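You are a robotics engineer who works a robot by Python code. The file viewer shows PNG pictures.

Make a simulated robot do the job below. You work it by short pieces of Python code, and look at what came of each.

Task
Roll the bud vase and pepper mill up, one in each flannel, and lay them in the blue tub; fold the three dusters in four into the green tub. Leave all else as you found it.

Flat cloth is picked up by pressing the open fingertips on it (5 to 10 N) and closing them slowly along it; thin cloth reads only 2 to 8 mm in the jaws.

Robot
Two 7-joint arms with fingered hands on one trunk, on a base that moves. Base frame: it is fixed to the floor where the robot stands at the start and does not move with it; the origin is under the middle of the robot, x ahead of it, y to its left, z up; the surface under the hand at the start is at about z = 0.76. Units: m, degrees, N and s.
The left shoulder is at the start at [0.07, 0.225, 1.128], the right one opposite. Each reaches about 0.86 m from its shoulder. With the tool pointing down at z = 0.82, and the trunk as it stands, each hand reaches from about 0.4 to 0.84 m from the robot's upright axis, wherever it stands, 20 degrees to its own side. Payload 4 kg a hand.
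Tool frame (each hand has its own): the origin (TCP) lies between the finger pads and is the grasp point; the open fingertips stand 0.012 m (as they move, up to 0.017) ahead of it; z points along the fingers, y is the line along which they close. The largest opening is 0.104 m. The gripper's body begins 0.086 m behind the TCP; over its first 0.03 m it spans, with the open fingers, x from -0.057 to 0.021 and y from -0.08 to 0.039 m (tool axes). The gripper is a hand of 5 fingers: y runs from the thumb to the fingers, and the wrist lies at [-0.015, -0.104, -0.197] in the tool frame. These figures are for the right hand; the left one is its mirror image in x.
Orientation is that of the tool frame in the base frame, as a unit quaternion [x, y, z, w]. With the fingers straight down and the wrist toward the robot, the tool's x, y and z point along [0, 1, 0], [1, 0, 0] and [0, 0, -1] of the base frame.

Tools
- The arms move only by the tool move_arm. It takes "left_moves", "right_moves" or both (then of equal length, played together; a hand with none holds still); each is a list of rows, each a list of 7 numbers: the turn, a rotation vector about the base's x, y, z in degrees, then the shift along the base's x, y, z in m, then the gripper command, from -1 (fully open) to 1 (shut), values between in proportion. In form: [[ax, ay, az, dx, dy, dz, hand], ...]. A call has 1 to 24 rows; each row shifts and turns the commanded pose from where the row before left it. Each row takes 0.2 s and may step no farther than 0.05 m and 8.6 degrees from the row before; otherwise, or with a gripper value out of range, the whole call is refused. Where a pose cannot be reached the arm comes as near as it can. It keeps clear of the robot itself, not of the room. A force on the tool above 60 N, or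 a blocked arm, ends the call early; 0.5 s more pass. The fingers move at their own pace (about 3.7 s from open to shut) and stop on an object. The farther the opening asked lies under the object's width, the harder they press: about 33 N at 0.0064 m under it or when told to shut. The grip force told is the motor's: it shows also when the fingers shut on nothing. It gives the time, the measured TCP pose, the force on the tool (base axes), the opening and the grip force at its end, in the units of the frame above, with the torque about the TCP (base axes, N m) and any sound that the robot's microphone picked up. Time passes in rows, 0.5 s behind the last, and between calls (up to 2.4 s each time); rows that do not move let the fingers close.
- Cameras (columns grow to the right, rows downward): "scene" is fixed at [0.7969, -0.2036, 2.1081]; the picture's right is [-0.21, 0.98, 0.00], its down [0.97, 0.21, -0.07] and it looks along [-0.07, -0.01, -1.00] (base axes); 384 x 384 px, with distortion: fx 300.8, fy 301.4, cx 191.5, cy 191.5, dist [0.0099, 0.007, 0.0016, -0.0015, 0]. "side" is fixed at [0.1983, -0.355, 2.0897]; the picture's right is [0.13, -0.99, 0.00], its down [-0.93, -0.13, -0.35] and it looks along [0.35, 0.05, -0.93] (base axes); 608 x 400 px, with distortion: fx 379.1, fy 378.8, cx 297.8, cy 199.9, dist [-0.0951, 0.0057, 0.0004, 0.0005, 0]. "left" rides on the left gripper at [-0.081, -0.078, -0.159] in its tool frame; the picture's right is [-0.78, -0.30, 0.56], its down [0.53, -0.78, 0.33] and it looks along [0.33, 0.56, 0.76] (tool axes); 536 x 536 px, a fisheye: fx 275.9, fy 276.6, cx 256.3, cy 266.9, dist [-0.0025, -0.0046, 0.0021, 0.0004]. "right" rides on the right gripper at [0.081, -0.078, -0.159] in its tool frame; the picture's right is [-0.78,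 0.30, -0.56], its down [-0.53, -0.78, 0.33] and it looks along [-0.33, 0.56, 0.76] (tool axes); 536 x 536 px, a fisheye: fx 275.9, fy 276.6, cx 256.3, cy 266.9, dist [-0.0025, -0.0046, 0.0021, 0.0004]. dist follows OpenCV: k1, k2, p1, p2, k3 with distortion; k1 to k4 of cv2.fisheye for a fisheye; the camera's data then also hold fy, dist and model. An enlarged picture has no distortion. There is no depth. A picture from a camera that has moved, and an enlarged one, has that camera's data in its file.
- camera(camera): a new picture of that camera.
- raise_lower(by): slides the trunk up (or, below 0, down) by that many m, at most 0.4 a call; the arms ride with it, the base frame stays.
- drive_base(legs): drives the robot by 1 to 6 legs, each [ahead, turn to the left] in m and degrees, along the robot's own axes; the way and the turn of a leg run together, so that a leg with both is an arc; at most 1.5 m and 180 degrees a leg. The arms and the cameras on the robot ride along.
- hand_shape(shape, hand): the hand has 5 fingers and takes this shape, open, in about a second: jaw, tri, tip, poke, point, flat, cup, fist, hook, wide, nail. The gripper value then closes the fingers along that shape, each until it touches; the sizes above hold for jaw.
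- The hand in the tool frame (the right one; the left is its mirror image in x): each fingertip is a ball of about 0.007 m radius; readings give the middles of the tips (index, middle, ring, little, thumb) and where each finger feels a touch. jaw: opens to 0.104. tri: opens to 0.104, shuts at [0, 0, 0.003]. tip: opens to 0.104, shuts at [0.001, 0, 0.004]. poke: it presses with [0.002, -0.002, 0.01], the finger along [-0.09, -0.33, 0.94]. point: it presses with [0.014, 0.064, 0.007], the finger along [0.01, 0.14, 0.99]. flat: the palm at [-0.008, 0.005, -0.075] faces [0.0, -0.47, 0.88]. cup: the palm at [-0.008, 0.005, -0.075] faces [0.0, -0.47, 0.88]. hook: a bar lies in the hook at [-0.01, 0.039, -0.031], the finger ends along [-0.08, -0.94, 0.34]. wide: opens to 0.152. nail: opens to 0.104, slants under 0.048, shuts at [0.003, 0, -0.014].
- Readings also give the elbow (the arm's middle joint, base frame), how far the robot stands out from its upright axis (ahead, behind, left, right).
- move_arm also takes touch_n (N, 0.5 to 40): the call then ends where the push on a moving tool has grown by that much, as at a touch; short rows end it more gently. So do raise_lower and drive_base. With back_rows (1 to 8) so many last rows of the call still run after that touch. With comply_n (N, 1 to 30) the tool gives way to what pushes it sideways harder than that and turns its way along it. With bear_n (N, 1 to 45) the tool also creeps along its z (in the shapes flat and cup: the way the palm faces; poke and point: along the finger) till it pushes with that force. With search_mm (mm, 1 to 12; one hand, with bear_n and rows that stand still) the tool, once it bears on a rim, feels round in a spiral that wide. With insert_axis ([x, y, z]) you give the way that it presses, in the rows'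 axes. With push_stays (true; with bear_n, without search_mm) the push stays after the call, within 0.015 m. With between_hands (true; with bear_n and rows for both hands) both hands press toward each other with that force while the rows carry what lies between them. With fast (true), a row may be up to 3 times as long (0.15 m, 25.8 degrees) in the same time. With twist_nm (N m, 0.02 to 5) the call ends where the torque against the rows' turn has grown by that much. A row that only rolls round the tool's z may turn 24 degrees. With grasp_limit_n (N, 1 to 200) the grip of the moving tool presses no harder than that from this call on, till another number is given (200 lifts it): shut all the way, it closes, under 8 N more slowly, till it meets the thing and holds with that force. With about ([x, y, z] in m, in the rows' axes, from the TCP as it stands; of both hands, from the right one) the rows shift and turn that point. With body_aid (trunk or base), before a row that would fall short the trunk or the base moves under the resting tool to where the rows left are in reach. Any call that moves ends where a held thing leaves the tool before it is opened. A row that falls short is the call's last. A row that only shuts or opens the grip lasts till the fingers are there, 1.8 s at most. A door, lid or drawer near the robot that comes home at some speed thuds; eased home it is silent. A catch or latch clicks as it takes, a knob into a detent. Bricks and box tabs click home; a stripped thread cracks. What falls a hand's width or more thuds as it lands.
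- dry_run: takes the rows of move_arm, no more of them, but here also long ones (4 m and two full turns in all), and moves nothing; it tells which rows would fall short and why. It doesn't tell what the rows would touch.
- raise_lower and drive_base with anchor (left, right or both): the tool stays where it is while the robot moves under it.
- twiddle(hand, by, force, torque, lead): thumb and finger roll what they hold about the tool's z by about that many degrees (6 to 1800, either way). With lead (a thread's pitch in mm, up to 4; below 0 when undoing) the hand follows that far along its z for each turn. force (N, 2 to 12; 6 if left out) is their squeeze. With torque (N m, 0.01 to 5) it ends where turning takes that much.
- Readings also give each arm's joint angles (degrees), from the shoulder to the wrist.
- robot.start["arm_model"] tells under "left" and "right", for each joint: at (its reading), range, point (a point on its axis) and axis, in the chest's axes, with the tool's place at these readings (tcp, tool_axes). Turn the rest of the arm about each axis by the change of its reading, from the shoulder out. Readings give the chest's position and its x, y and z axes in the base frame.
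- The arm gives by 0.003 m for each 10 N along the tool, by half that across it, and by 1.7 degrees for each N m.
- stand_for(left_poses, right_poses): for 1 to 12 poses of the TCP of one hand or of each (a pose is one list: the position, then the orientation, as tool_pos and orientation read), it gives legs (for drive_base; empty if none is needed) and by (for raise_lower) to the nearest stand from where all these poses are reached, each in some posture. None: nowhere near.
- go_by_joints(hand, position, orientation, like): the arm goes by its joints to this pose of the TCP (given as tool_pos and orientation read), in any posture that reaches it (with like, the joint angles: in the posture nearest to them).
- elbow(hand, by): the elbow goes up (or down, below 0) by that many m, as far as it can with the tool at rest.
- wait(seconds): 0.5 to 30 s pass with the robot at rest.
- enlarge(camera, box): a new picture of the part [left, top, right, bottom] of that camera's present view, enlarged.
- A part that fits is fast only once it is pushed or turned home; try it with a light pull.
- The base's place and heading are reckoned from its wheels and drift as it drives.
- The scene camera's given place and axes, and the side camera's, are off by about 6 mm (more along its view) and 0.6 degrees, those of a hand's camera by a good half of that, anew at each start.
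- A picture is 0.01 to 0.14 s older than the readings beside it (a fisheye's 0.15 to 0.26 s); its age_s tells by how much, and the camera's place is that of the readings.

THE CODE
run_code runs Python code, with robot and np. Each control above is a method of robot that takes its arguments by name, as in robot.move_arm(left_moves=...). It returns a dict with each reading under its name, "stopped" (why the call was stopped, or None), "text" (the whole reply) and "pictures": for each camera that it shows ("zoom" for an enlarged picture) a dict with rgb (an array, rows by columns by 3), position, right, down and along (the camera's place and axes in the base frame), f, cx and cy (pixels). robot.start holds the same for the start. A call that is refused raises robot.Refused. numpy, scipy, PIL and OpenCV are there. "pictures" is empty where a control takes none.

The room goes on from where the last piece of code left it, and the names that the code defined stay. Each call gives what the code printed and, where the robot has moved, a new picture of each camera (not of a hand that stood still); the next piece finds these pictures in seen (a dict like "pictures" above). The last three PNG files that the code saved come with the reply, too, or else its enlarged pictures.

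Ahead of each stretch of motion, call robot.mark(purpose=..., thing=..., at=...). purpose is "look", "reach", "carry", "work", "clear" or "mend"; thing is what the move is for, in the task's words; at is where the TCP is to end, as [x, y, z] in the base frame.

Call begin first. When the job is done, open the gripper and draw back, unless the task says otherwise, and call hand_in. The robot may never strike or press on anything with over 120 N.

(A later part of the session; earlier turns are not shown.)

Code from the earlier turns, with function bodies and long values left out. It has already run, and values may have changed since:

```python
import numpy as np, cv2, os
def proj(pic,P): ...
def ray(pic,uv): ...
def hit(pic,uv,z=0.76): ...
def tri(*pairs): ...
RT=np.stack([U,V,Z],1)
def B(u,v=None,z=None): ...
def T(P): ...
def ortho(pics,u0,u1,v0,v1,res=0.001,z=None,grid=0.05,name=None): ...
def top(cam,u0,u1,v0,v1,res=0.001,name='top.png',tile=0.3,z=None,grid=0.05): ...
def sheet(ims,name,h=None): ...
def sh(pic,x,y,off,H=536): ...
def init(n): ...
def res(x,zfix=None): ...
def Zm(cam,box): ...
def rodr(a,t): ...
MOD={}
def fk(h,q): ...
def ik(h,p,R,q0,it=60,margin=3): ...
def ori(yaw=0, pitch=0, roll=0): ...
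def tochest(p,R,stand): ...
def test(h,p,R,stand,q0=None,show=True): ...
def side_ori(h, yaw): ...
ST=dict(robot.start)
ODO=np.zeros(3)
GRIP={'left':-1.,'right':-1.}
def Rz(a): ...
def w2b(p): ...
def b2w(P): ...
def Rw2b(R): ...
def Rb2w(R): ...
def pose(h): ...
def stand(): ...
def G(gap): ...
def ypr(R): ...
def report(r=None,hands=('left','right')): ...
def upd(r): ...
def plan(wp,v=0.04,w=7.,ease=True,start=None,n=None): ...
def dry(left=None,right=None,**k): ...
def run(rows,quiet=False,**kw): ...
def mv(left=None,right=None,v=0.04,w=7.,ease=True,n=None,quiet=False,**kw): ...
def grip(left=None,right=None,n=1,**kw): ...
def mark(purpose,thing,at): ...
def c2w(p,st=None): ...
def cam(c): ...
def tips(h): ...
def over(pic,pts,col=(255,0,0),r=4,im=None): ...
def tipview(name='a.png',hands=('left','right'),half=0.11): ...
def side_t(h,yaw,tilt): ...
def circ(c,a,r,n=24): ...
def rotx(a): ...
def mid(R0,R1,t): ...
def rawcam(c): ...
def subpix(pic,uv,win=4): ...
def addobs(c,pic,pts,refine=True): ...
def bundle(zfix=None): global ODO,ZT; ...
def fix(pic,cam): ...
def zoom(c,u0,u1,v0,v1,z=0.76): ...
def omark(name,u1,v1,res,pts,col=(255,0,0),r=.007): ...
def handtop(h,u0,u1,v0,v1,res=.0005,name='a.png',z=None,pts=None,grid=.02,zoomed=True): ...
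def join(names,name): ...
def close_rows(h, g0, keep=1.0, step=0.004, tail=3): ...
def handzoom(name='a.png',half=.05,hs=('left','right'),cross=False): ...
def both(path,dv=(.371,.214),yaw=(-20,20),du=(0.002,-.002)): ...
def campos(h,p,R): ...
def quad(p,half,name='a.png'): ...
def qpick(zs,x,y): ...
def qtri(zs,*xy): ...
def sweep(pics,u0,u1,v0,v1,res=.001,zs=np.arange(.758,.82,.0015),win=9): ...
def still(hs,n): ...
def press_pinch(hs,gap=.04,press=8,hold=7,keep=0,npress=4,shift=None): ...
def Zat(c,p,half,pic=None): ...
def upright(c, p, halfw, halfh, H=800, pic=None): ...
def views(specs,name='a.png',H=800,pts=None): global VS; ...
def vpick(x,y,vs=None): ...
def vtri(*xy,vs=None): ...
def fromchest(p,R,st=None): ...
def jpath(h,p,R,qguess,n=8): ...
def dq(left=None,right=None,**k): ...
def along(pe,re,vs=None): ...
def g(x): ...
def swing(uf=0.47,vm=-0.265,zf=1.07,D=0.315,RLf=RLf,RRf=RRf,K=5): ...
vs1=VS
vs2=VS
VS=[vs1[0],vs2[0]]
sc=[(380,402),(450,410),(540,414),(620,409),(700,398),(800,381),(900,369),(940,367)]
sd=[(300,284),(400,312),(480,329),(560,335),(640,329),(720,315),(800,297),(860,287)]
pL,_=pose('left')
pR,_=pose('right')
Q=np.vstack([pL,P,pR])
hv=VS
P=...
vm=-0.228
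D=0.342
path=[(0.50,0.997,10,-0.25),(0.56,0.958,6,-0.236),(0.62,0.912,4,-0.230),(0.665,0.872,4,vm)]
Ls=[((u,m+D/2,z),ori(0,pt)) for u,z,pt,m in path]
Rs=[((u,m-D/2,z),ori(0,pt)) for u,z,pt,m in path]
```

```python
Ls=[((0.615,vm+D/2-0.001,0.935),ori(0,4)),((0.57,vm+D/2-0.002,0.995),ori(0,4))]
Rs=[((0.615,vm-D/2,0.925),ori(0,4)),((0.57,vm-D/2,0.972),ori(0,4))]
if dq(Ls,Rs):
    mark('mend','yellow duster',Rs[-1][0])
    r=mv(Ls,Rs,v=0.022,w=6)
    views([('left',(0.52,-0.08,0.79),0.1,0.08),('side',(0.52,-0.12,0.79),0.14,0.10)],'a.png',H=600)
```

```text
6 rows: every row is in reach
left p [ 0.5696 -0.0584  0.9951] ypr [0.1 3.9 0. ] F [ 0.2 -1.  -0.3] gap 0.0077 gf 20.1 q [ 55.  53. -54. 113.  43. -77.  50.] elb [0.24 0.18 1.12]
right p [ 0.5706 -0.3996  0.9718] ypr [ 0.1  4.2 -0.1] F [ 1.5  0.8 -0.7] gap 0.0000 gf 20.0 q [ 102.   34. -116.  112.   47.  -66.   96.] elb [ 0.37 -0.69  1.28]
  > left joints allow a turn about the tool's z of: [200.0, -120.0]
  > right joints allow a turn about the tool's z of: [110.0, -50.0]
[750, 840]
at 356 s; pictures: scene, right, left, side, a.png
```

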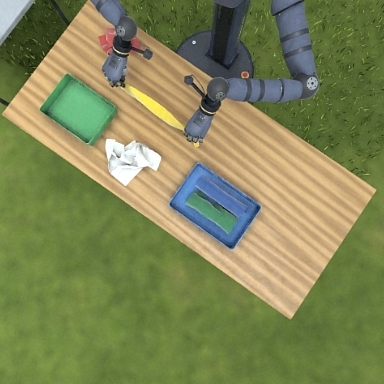

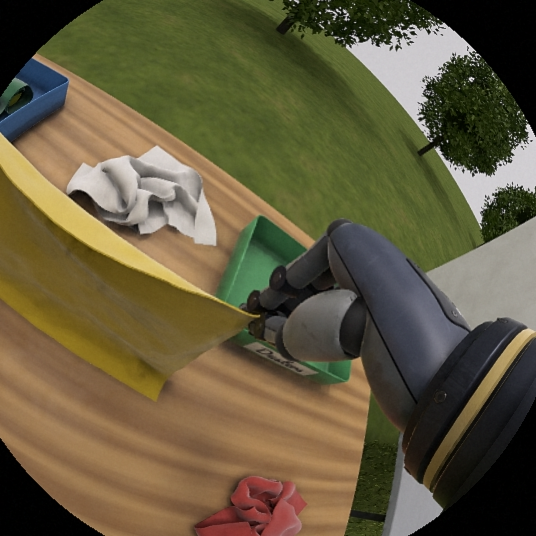

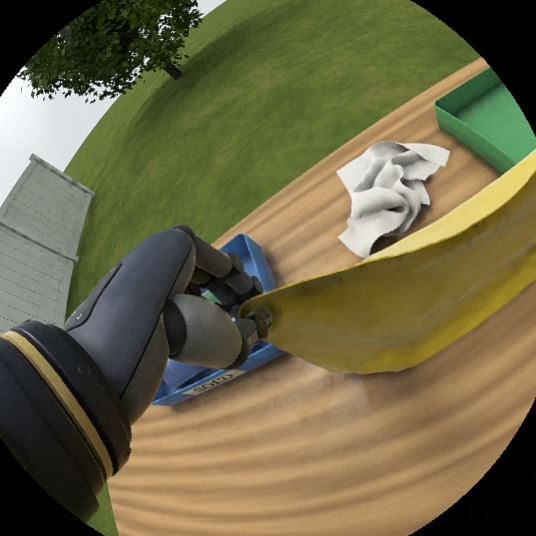

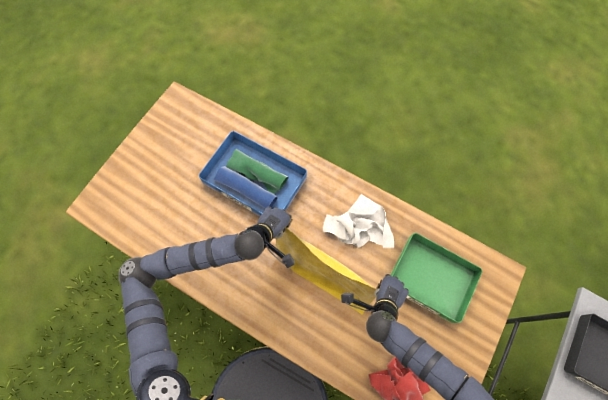

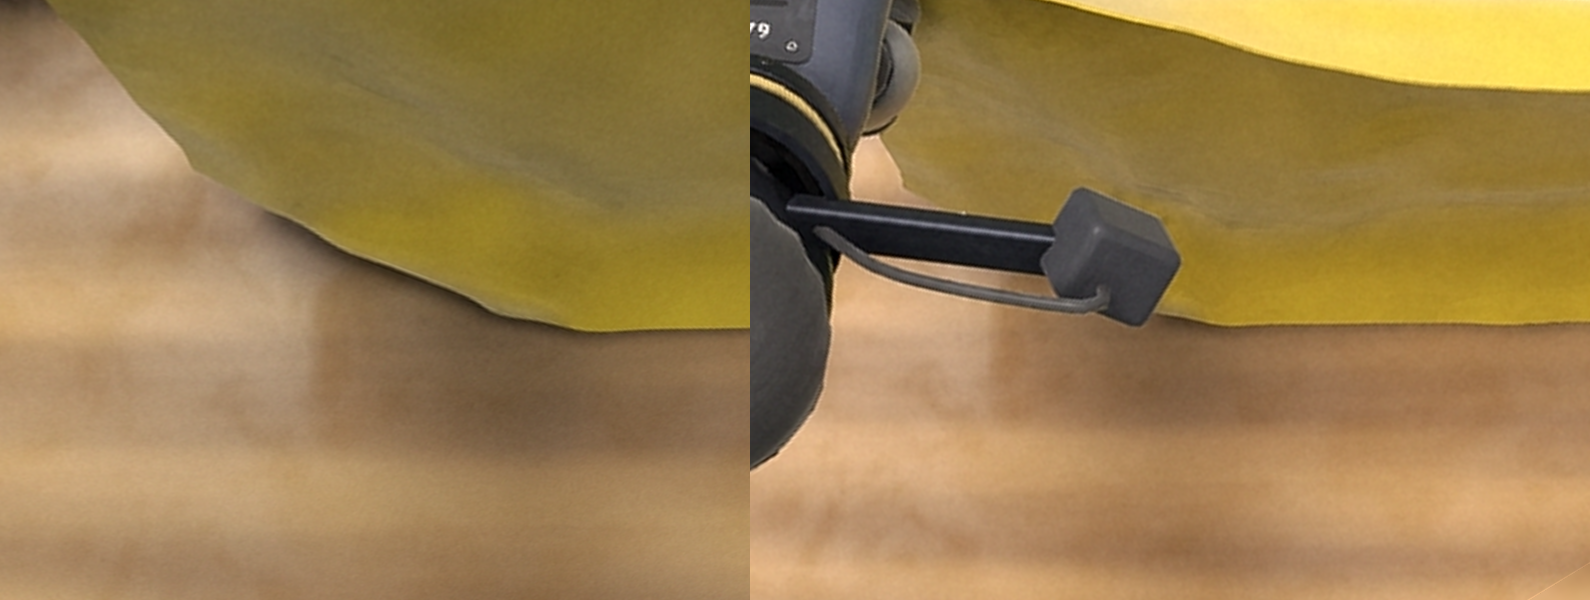

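```python
views([('scene',(0.57,-0.08,0.79),0.1,0.08),('right',(0.56,-0.1,0.79),0.14,0.10)],'a.png',H=600)
```

```text
[750, 840]
at 356 s; pictures: a.png
```

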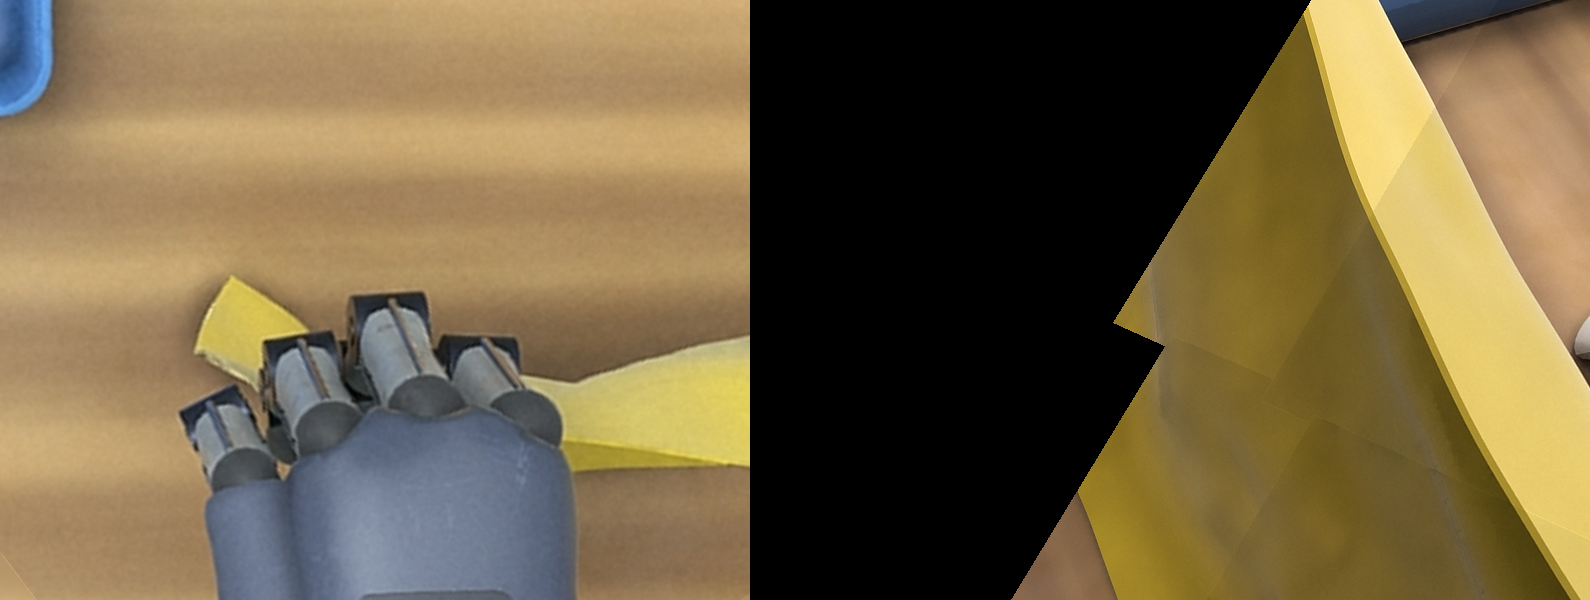

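```python
pL,_=pose('left'); pR,_=pose('right')
def rows_from(h,steps):
    M=RT@Rz(-ODO[2]); return np.array([np.r_[0,0,0,M@np.array(s,float),GRIP[h]] for s in steps])
sl=[(-0.012,-0.001,0.014),(-0.012,-0.001,0.012),(0,0,0.0),(0.049,0.001,0.0),(0.040,0.001,-0.028),(0.025,0.001,-0.042),(0.012,0,-0.045),(0.003,0,-0.028)]
sr=[(-0.012,0,0.004),(-0.012,0,0.004),(0,0,0),(0.049,0,0),(0.040,0,-0.015),(0.025,0,-0.030),(0.012,0,-0.038),(0.003,0,-0.025)]
print(pL+np.sum(sl,0),pR+np.sum(sr,0))
mark('mend','yellow duster',pR+np.sum(sr,0))
r=run({'left':rows_from('left',sl),'right':rows_from('right',sr)})
top('side',0.4,0.75,-0.5,0.05,res=0.0006,name='a.png')
```

```text
[ 0.6746 -0.0574  0.8781] [ 0.6756 -0.3996  0.8718]
left p [ 0.6752 -0.0573  0.8789] ypr [ 0.1  3.8 -0.1] F [-1.9  0.2 -1. ] gap 0.0077 gf 19.8 q [ 53.  38. -59.  80.  36. -58.  40.] elb [0.29 0.11 1.07]
right p [ 0.675  -0.3992  0.8717] ypr [ 0.1  3.9 -0.1] F [1.6 0.4 0. ] gap 0.0000 gf 19.7 q [  89.   23. -119.   80.   46.  -48.   88.] elb [ 0.4  -0.63  1.21]
  > left joints allow a turn about the tool's z of: [90.0, -110.0]
  > right joints allow a turn about the tool's z of: [90.0, -30.0]
at 359 s; pictures: scene, right, left, side, a.png
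```

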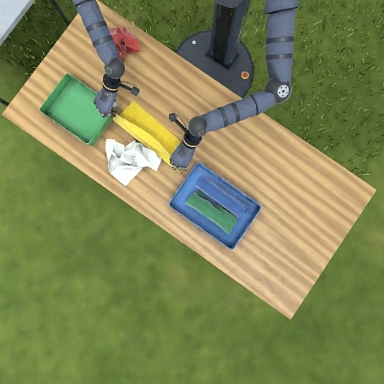

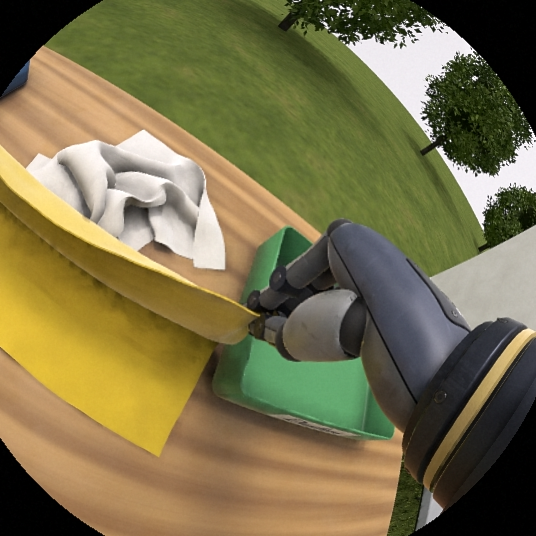

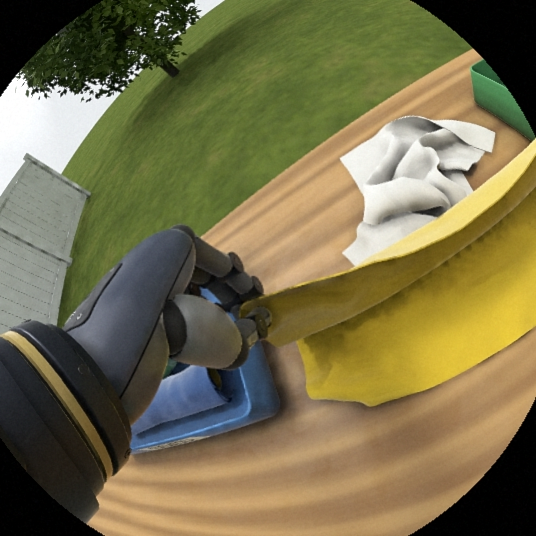

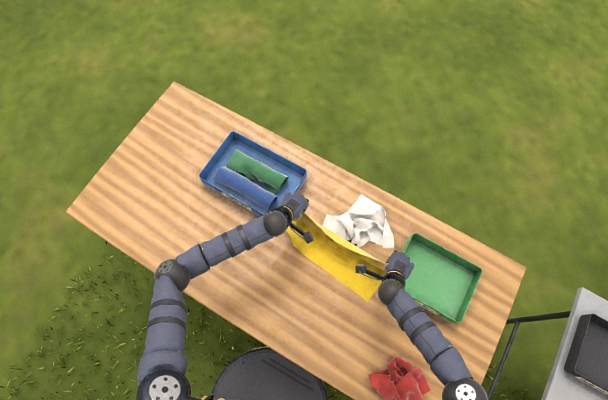

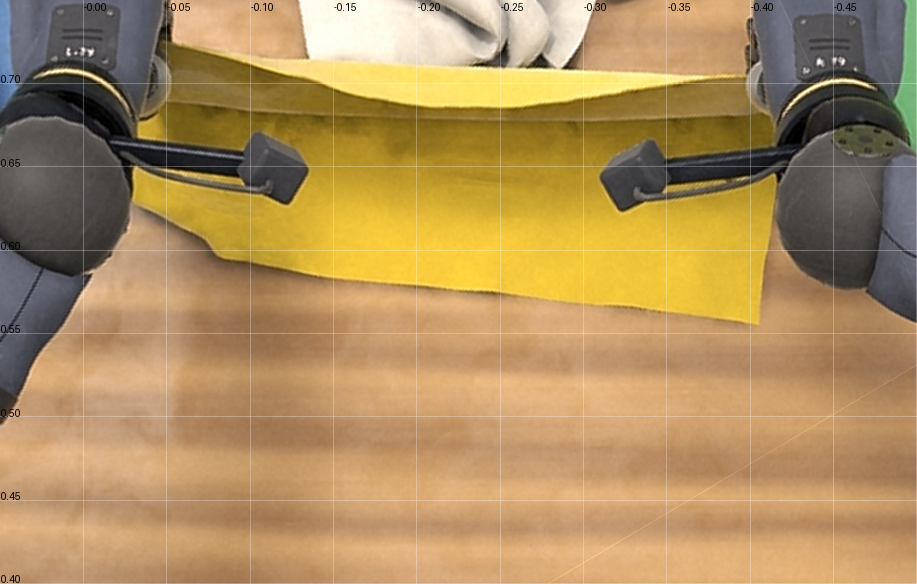

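```python
Ls=[((0.655,vm+D/2,0.95),ori(0,4)),((0.62,vm+D/2,1.045),ori(0,4))]
Rs=[((0.655,vm-D/2,0.95),ori(0,4)),((0.62,vm-D/2,1.045),ori(0,4))]
if dq(Ls,Rs):
    mark('mend','yellow duster',Rs[-1][0])
    r=mv(Ls,Rs,v=0.02,w=6)
    views([('scene',(0.62,-0.23,0.85),0.3,0.12)],'a.png',H=450); vs1=VS
    views([('side',(0.62,-0.23,0.9),0.3,0.12)],'b.png',H=450); vs2=VS
    views([('left',(0.62,-0.12,0.82),0.15,0.10),('right',(0.62,-0.33,0.82),0.15,0.10)],'c.png',H=500); vs3=VS
```

```text
7 rows: every row is in reach
left p [ 0.6201 -0.0572  1.0441] ypr [0.1 3.9 0. ] F [-1.2  0.3  1. ] gap 0.0077 gf 19.8 q [ 63.  46. -52. 102.  47. -80.  42.] elb [0.28 0.15 1.13]
right p [ 0.6204 -0.3985  1.0449] ypr [ 0.1  4.1 -0.1] F [ 1.3  1.1 -1.3] gap 0.0000 gf 20.2 q [ 109.   32. -114.  102.   61.  -63.   83.] elb [ 0.37 -0.68  1.31]
  > left joints allow a turn about the tool's z of: [140.0, -160.0]
  > right joints allow a turn about the tool's z of: [140.0, -160.0]
[1125]
[1125]
[750, 750]
at 363 s; pictures: scene, right, left, side, a.png, b.png, c.png
```

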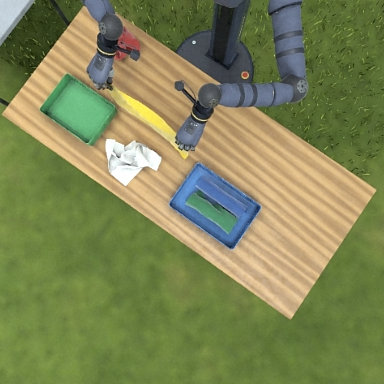

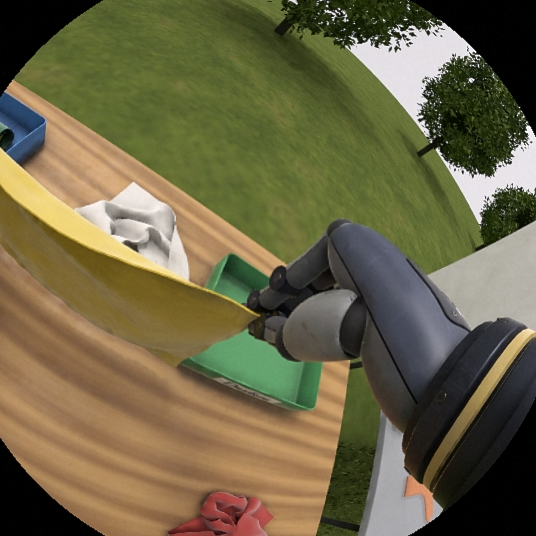

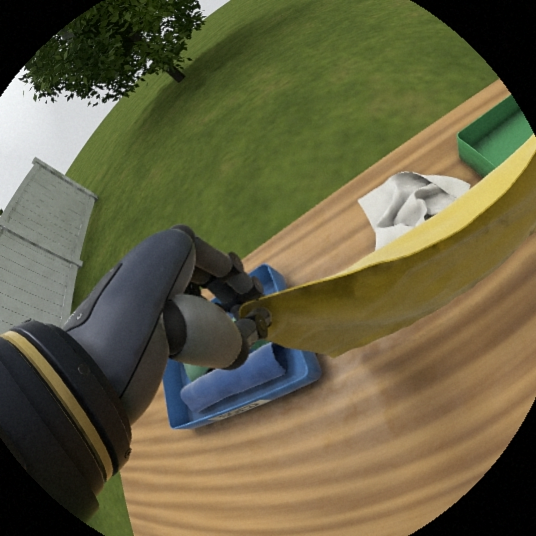

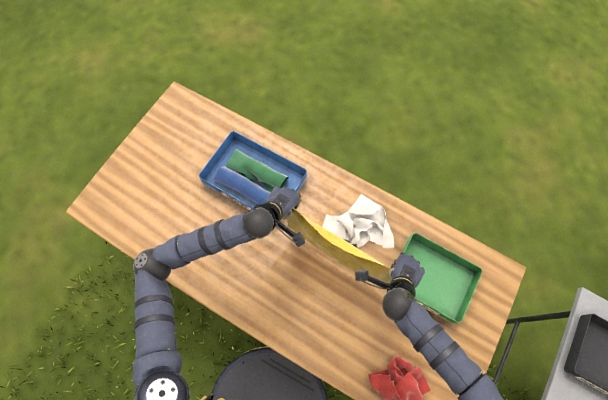

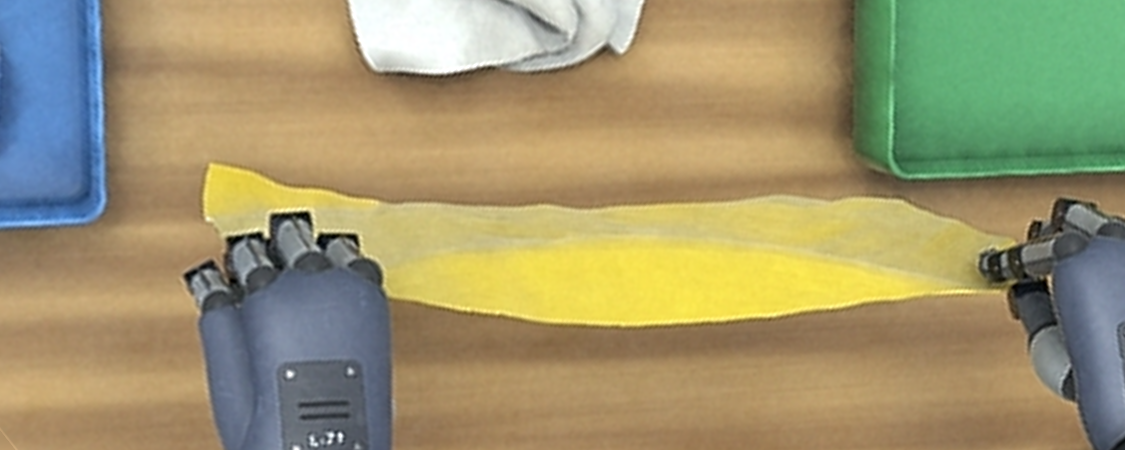

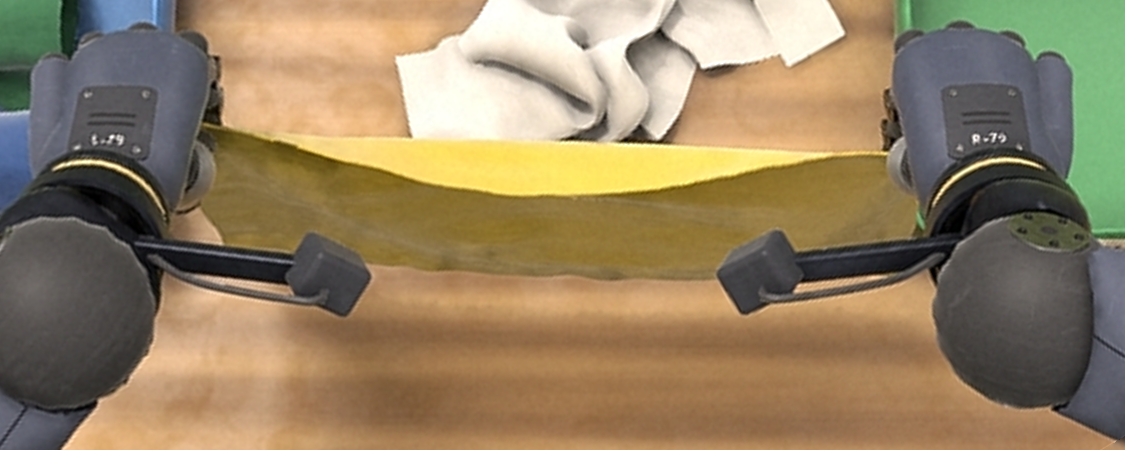

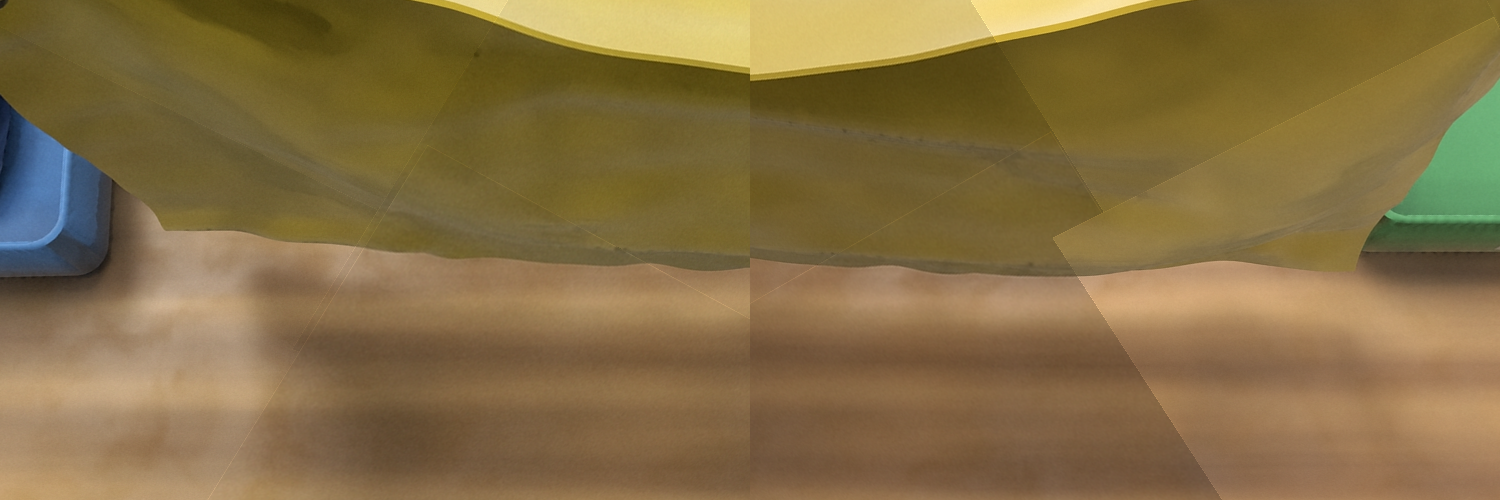

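```python
path=[(0.595,1.015,6),(0.545,0.987,10),(0.495,0.957,14),(0.45,0.917,16),(0.415,0.875,16)]
Ls=[((u,vm+D/2,z+0.004),ori(0,pt)) for u,z,pt in path]; Rs=[((u,vm-D/2,z-0.004),ori(0,pt)) for u,z,pt in path]
if dq(Ls,Rs):
    mark('work','yellow duster',Rs[-1][0])
    r=mv(Ls,Rs,v=0.017,w=6)
    top('side',0.33,0.72,-0.52,0.05,res=0.0006,name='a.png')
    top('scene',0.33,0.72,-0.52,0.05,res=0.0006,name='b.png')
```

```text
9 rows: every row is in reach
left p [ 0.4149 -0.0569  0.8792] ypr [ 0.3 16.2  0. ] F [-2.1  1.5 -1.6] gap 0.0077 gf 19.9 q [ 20.  70. -62. 137.  -7. -63.  83.] elb [0.11 0.22 1.11]
right p [ 0.4153 -0.3987  0.8711] ypr [-0.  16.   0.3] F [ 1.4  0.2 -0.7] gap 0.0000 gf 19.9 q [  80.   30. -128.  134.    5.  -96.  124.] elb [ 0.38 -0.67  1.16]
  > left joints allow a turn about the tool's z of: [40.0, -60.0]
  > right joints allow a turn about the tool's z of: [50.0, -90.0]
at 367 s; pictures: scene, right, left, side, a.png, b.png
```

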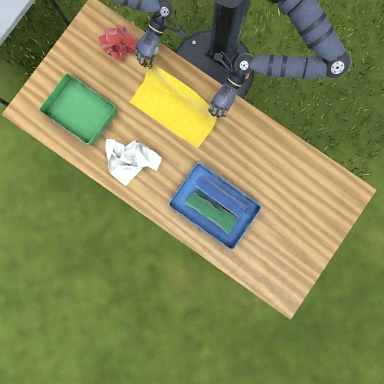

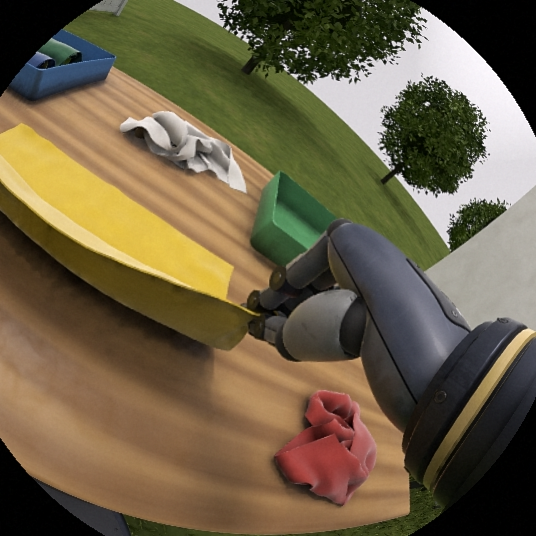

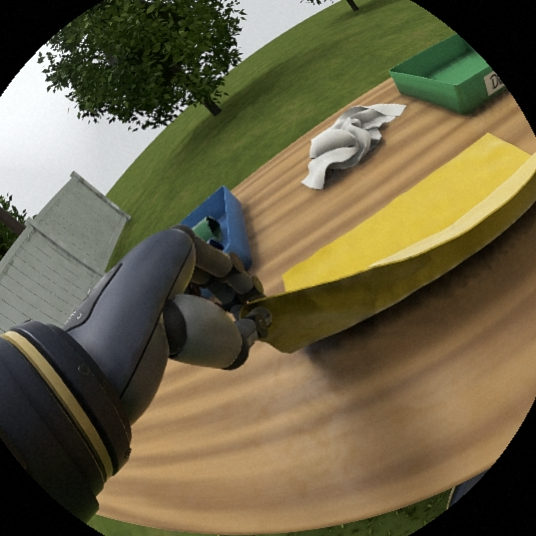

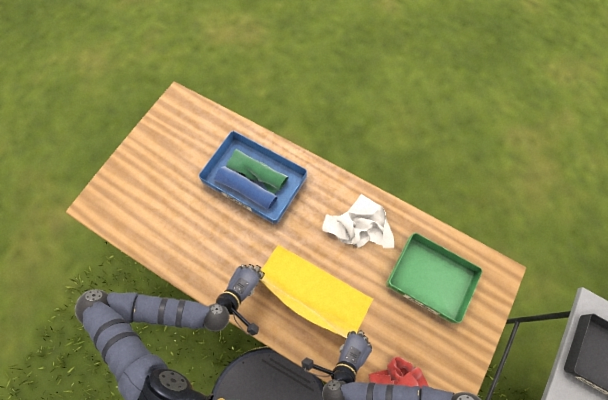

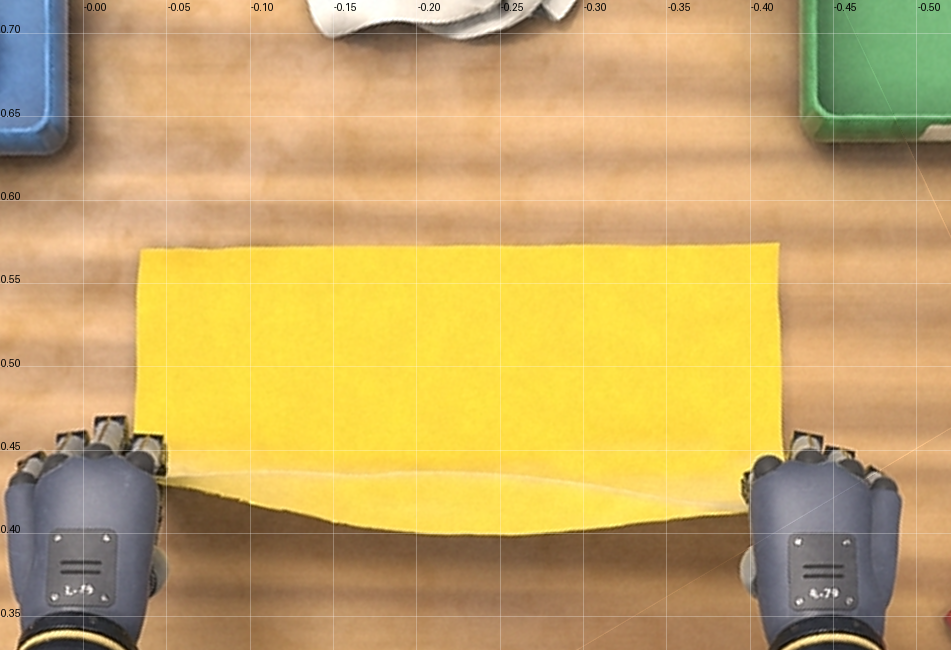

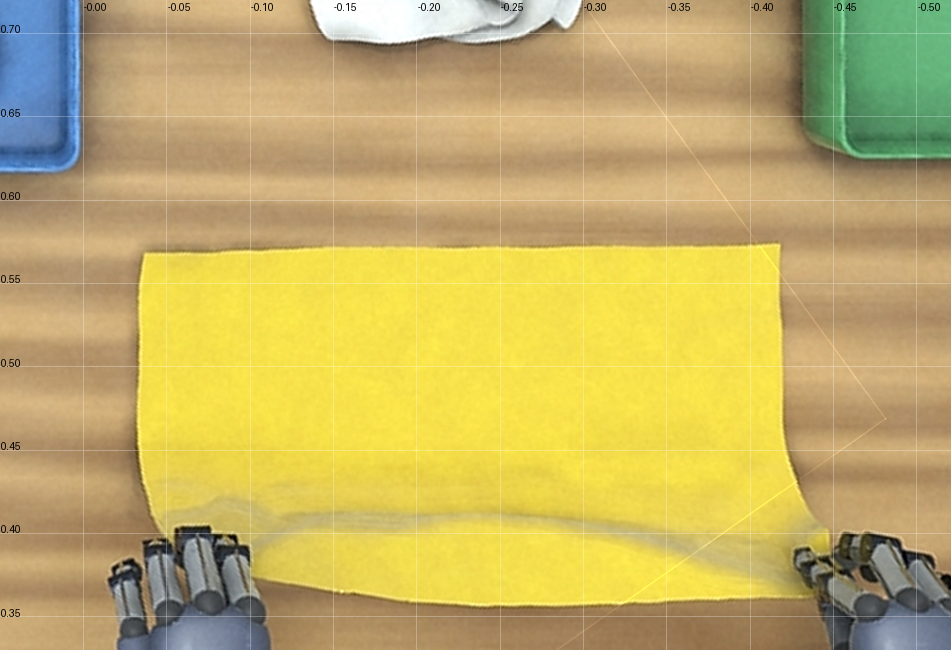

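```python
vL,vR=-0.055,-0.403
path=[(0.46,0.864,6),(0.508,0.840,-6),(0.542,0.810,-16),(0.556,0.786,-22)]
Ls=[((u,vL,z),ori(0,pt)) for u,z,pt in path]; Rs=[((u,vR,z),ori(0,pt)) for u,z,pt in path]
if dq(Ls,Rs):
    mark('work','yellow duster',Rs[-1][0])
    r=mv(Ls,Rs,v=0.016,w=5)
    top('side',0.38,0.68,-0.52,0.05,res=0.0006,name='a.png')
    top('scene',0.38,0.68,-0.52,0.05,res=0.0006,name='b.png')
```

```text
7 rows: every row is in reach
left p [ 0.5562 -0.0552  0.7861] ypr [ -0.4 -21.8  -0. ] F [-1.2 -1.   0.4] gap 0.0077 gf 20.2 q [ 49.  39. -65.  80.  52. -70.  36.] elb [0.27 0.12 1.06]
right p [ 0.5551 -0.4028  0.7863] ypr [  0.2 -22.2  -0.1] F [0.9 0.6 0. ] gap 0.0000 gf 20.1 q [  83.   23. -120.   81.   71.  -51.   72.] elb [ 0.39 -0.64  1.18]
  > left joints allow a turn about the tool's z of: [80.0, -100.0]
  > right joints allow a turn about the tool's z of: [90.0, -100.0]
at 371 s; pictures: scene, right, left, side, a.png, b.png
```

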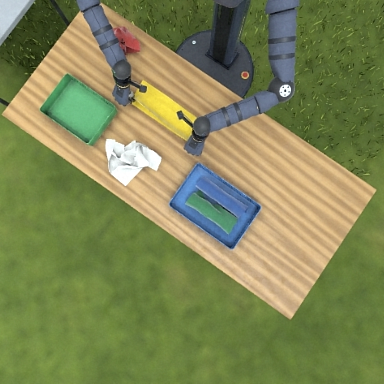

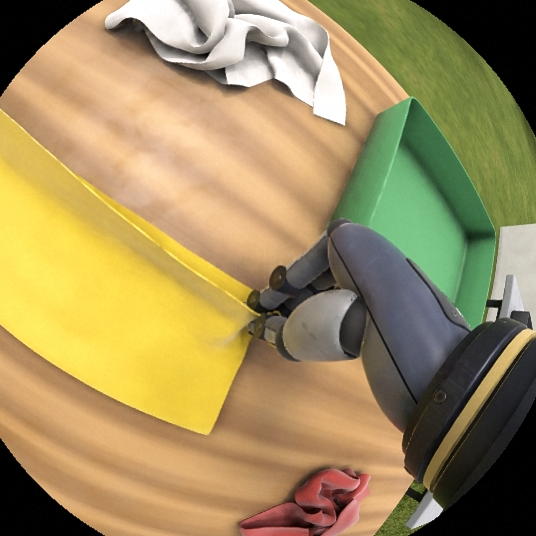

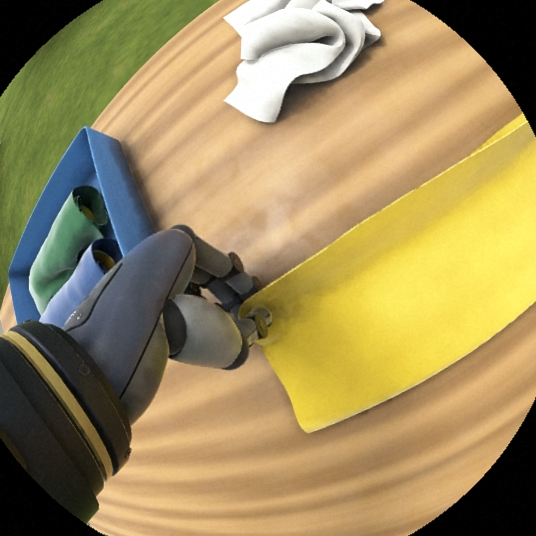

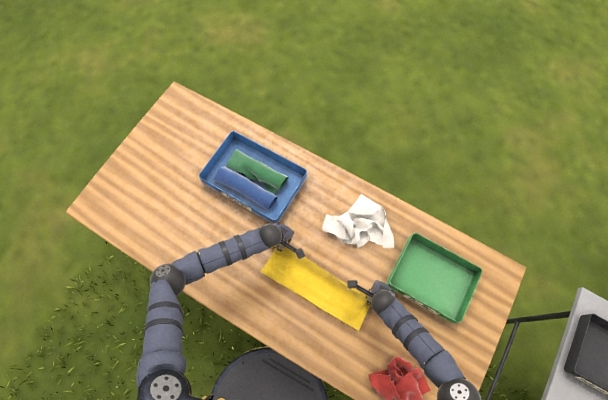

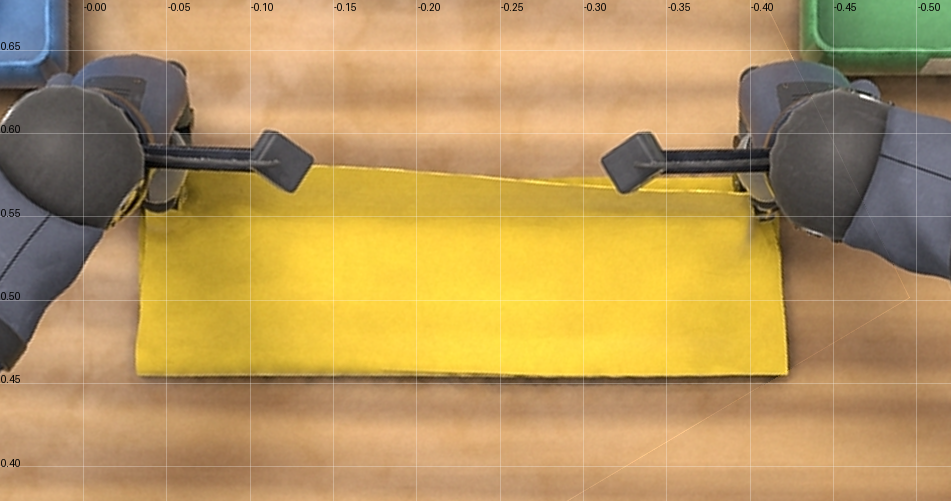

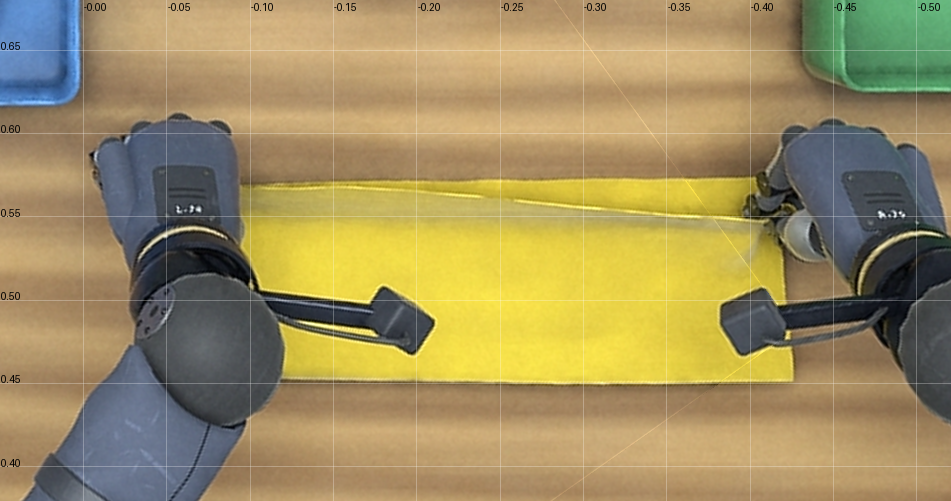

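```python
q=ST['right_joint angles']
for p,R in [((0.513,-0.226,0.83),ori(90,4)),((0.513,-0.226,0.775),ori(90,4)),((0.55,-0.3,1.02),ori(90,4)),((0.74,-0.46,1.0),ori(90,4)),((0.74,-0.47,0.93),ori(90,4)),((0.74,-0.60,0.79),ori(90,15)),((0.74,-0.66,0.93),ori(90,0)),((0.74,-0.52,0.79),ori(90,-25))]:
    q,_,_=test('right',p,R,stand(),q)
print()
q=ST['left_joint angles']
for p,R in [((0.513,-0.226,0.83),ori(-90,4)),((0.513,-0.226,0.775),ori(-90,4)),((0.55,-0.3,1.02),ori(-90,4)),((0.74,-0.46,1.0),ori(-90,4)),((0.74,-0.47,0.93),ori(-90,4)),((0.74,-0.60,0.79),ori(-90,-15)),((0.74,-0.66,0.93),ori(-90,0)),((0.74,-0.52,0.79),ori(-90,25))]:
    q,_,_=test('left',p,R,stand(),q)
print(MOD['right']['rng'])
```

```text
right [ 0.513 -0.226  0.83 ] err 0.000 mar 41 [ 60.  18. -82.  77.  88. -48. -40.] elbow [ 0.35 -0.31  1.07] wrist [ 0.52 -0.05  1.02]
right [ 0.513 -0.226  0.775] err 0.000 mar 37 [ 50.  14. -73.  69.  81. -50. -48.] elbow [ 0.32 -0.28  1.02] wrist [ 0.52 -0.05  0.96]
right [ 0.55 -0.3   1.02] err 0.000 mar 44 [ 71.  27. -64.  86.  95. -71. -36.] elbow [ 0.36 -0.36  1.14] wrist [ 0.55 -0.13  1.21]
right [ 0.74 -0.46  1.  ] err 0.039 mar 20 [ 81.  15. -57.  22.  98. -87. -84.] elbow [ 0.39 -0.29  1.19] wrist [ 0.7  -0.29  1.19]
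right [ 0.74 -0.47  0.93] err 0.048 mar 20 [ 74.  15. -54.  22.  96. -83. -89.] elbow [ 0.38 -0.3   1.15] wrist [ 0.69 -0.3   1.13]
right [ 0.74 -0.6   0.79] err 0.127 mar 20 [  60.   26.  -44.   22.  101.  -84. -107.] elbow [ 0.34 -0.36  1.09] wrist [ 0.63 -0.42  1.  ]
right [ 0.74 -0.66  0.93] err 0.087 mar 20 [ 75.  29. -49.  22.  89. -93. -99.] elbow [ 0.36 -0.37  1.16] wrist [ 0.66 -0.45  1.15]
right [ 0.74 -0.52  0.79] err 0.069 mar 3 [ 70.   3. -64.   5.  75. -71. -92.] elbow [ 0.38 -0.23  1.12] wrist [ 0.68 -0.24  1.02]

left [ 0.513 -0.226  0.83 ] err 0.000 mar 53 [ 49.  32. -63.  84.  90. -62. -57.] elbow [0.29 0.39 1.04] wrist [0.53 0.18 1.02]
left [ 0.513 -0.226  0.775] err 0.000 mar 51 [ 43.  28. -60.  76.  87. -61. -65.] elbow [0.28 0.37 1.02] wrist [0.53 0.18 0.96]
left [ 0.55 -0.3   1.02] err 0.000 mar 42 [ 71.  23. -63.  83.  95. -73. -39.] elbow [0.37 0.34 1.13] wrist [0.56 0.11 1.21]
left [ 0.74 -0.46  1.  ] err 0.107 mar 10 [ 79. -13. -64.  22.  95. -68. -65.] elbow [0.38 0.13 1.18] wrist [ 0.66 -0.02  1.17]
left [ 0.74 -0.47  0.93] err 0.121 mar 10 [ 73. -13. -65.  22.  94. -63. -68.] elbow [0.38 0.13 1.14] wrist [ 0.64 -0.02  1.1 ]
left [ 0.74 -0.6   0.79] err 0.358 mar 10 [ 64. -13. -85.  22.  81. -56. -46.] elbow [0.36 0.13 1.09] wrist [ 0.6  -0.03  0.98]
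left [ 0.74 -0.66  0.93] err 0.356 mar 9 [ 72. -14. -77.  22.  92. -54. -50.] elbow [0.37 0.13 1.13] wrist [ 0.63 -0.03  1.08]
left [ 0.74 -0.52  0.79] err 0.176 mar 9 [ 54. -14. -54.  22. 104. -51. -92.] elbow [0.33 0.13 1.05] wrist [ 0.58 -0.02  0.94]
[[ -66.  170.]
 [ -23.  147.]
 [-147.  147.]
 [   2.  144.]
 [-164.  164.]
 [-115.  115.]
 [-172.  172.]]
at 371 s; pictures: none, as the robot has not moved
```

```python
print(np.round(ori(90,0,25),2))
for ro in (20,-20):
    if ori(90,0,ro)[0,2]>0: sg=np.sign(ro)
print('sign',sg)
for yaw,ro in [(90,20),(85,25),(80,25)]:
    print(yaw,ro)
    q=ST['right_joint angles']
    for p,R in [((0.513,-0.226,0.775),ori(90,4,sg*ro)),((0.55,-0.3,1.02),ori(yaw,0,sg*ro)),((0.73,-0.66,0.93),ori(yaw,-15,sg*ro)),((0.73,-0.58,0.85),ori(yaw,-20,sg*ro)),((0.73,-0.51,0.785),ori(yaw,-25,sg*ro)),((0.73,-0.47,0.93),ori(yaw,0,sg*ro)),((0.73,-0.61,0.785),ori(yaw,10,sg*ro))]:
        q,_,_=test('right',p,R,stand(),q)
print(stand(), ST['stands out'], ST['trunk travel left (down, up)'])
```

```text
[[-0.91  0.   -0.42]
 [ 0.    1.    0.  ]
 [ 0.42  0.   -0.91]]
sign -1
90 20
right [ 0.513 -0.226  0.775] err 0.000 mar 35 [  70.   17. -112.   85.   46.  -19.    2.] elbow [ 0.37 -0.31  1.11] wrist [ 0.45 -0.05  0.96]
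right [ 0.55 -0.3   1.02] err 0.000 mar 41 [ 85.  34. -86. 103.  82. -50. -25.] elbow [ 0.35 -0.39  1.2 ] wrist [ 0.49 -0.11  1.21]
right [ 0.73 -0.66  0.93] err 0.000 mar 31 [  74.   33.  -65.   33.   93.  -73. -104.] elbow [ 0.35 -0.39  1.16] wrist [ 0.66 -0.42  1.14]
right [ 0.73 -0.58  0.85] err 0.000 mar 35 [ 66.  26. -63.  37.  81. -64. -94.] elbow [ 0.35 -0.35  1.11] wrist [ 0.66 -0.33  1.06]
right [ 0.73  -0.51   0.785] err 0.000 mar 23 [ 64.  12. -63.  25.  72. -57. -92.] elbow [ 0.37 -0.28  1.09] wrist [ 0.66 -0.24  1.  ]
right [ 0.73 -0.47  0.93] err 0.000 mar 45 [ 65.  24. -50.  47.  86. -68. -87.] elbow [ 0.35 -0.34  1.11] wrist [ 0.66 -0.29  1.12]
right [ 0.73  -0.61   0.785] err 0.053 mar 20 [  55.   25.  -35.   22.   97.  -71. -123.] elbow [ 0.33 -0.36  1.07] wrist [ 0.61 -0.43  0.97]
85 25
right [ 0.513 -0.226  0.775] err 0.000 mar 39 [  66.   19. -108.   88.   32.  -23.    8.] elbow [ 0.36 -0.31  1.09] wrist [ 0.43 -0.05  0.95]
right [ 0.55 -0.3   1.02] err 0.000 mar 36 [ 84.  34. -87. 108.  68. -51. -12.] elbow [ 0.35 -0.39  1.2 ] wrist [ 0.46 -0.1   1.21]
right [ 0.73 -0.66  0.93] err 0.000 mar 44 [ 71.  40. -66.  46.  93. -65. -95.] elbow [ 0.32 -0.42  1.15] wrist [ 0.63 -0.42  1.14]
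right [ 0.73 -0.58  0.85] err 0.000 mar 46 [ 64.  30. -65.  48.  78. -58. -86.] elbow [ 0.34 -0.38  1.11] wrist [ 0.64 -0.32  1.06]
right [ 0.73  -0.51   0.785] err 0.000 mar 35 [ 61.  17. -66.  37.  67. -53. -81.] elbow [ 0.35 -0.31  1.08] wrist [ 0.64 -0.23  1.  ]
right [ 0.73 -0.47  0.93] err 0.000 mar 51 [ 61.  28. -51.  58.  83. -60. -78.] elbow [ 0.34 -0.37  1.1 ] wrist [ 0.64 -0.28  1.12]
right [ 0.73  -0.61   0.785] err 0.024 mar 3 [  61.   20.  -29.    5.   96.  -67. -134.] elbow [ 0.35 -0.33  1.09] wrist [ 0.61 -0.44  0.96]
80 25
right [ 0.513 -0.226  0.775] err 0.000 mar 39 [  66.   19. -108.   88.   32.  -23.    8.] elbow [ 0.36 -0.31  1.09] wrist [ 0.43 -0.05  0.95]
right [ 0.55 -0.3   1.02] err 0.000 mar 35 [ 83.  33. -86. 109.  62. -54.  -5.] elbow [ 0.35 -0.39  1.19] wrist [ 0.45 -0.1   1.21]
right [ 0.73 -0.66  0.93] err 0.000 mar 47 [ 71.  41. -68.  49.  91. -62. -88.] elbow [ 0.32 -0.43  1.15] wrist [ 0.63 -0.41  1.14]
right [ 0.73 -0.58  0.85] err 0.000 mar 47 [ 64.  31. -67.  49.  76. -56. -78.] elbow [ 0.34 -0.38  1.11] wrist [ 0.64 -0.31  1.06]
right [ 0.73  -0.51   0.785] err 0.000 mar 36 [ 61.  17. -67.  38.  65. -52. -74.] elbow [ 0.35 -0.3   1.08] wrist [ 0.64 -0.23  1.  ]
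right [ 0.73 -0.47  0.93] err 0.000 mar 52 [ 61.  29. -53.  62.  79. -57. -70.] elbow [ 0.33 -0.37  1.09] wrist [ 0.63 -0.27  1.12]
right [ 0.73  -0.61   0.785] err 0.010 mar 9 [  58.   22.  -24.   11.   91.  -62. -128.] elbow [ 0.34 -0.34  1.08] wrist [ 0.61 -0.44  0.95]
(np.float64(0.007463359533458056), np.float64(-0.3098679501710433), np.float64(1.9004872293810418), 1.2274) [0.63, 0.27, 0.5, 0.42] [-0.723, 0.217]
at 371 s; pictures: none, as the robot has not moved
```

```python
pL,_=pose('left'); pR,_=pose('right')
g=G(0.035)
L1=[(pL+[0.008,0,0.002],ori(0,-12),g),(pL+[0.018,0,0.022],ori(0,-6),g)]
R1=[(pR+[0.008,0,0.002],ori(0,-12),g),(pR+[0.018,0,0.022],ori(0,-6),g)]
L2=[(pL+[0.018,0.01,0.09],ori(0,0),g),((0.53,0.04,0.94),ori(0,5),g),((0.50,0.10,0.95),ori(0,10),g)]
R2=[(pR+[0.018,0,0.08],ori(10,0),G(0.06)),((0.54,-0.32,0.90),ori(50,2,-10),G(0.06)),((0.513,-0.235,0.86),ori(90,3,-20),G(0.06))]
if dq(L1+L2,R1+R2):
    mark('clear','yellow duster',R1[-1][0])
    r=mv(L1,R1,n=8,quiet=True)
    mark('reach','yellow duster',R2[-1][0])
    r=mv(L2,R2,v=0.035,w=8)
    top('side',0.38,0.68,-0.52,0.05,res=0.0006,name='a.png')
    top('scene',0.38,0.68,-0.52,0.05,res=0.0006,name='b.png')
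    print(ST['right_fingertips']); print(tips('right'))
```

```text
18 rows: every row is in reach
left p [0.4994 0.0999 0.95  ] ypr [ 0.2 10.1 -0.4] F [-1.  -0.4 -2.1] gap 0.0352 gf 0.1 q [ 37.  86. -55. 117.  44. -38.  50.] elb [0.09 0.25 1.2 ]
right p [ 0.512  -0.2353  0.8599] ypr [ 90.1   2.8 -20. ] F [ 1.6 -0.1 -0.8] gap 0.0581 gf 0.0 q [  97.   12. -133.   96.   28.  -12.   47.] elb [ 0.41 -0.58  1.25]
  > left joints allow a turn about the tool's z of: [10.0, -130.0]
  > right joints allow a turn about the tool's z of: [140.0, -20.0]
[[0.0065, 0.0376, 0.0045], [-0.0105, 0.0369, 0.004], [-0.0279, 0.0371, 0.0007], [-0.0426, 0.039, -0.0122], [-0.0005, -0.0381, 0.0034]]
[[ 0.5074 -0.1974  0.8553]
 [ 0.5232 -0.1984  0.8615]
 [ 0.5385 -0.1986  0.8706]
 [ 0.5479 -0.1976  0.8878]
 [ 0.5137 -0.2732  0.855 ]]
at 376 s; pictures: scene, right, left, side, a.png, b.png
```

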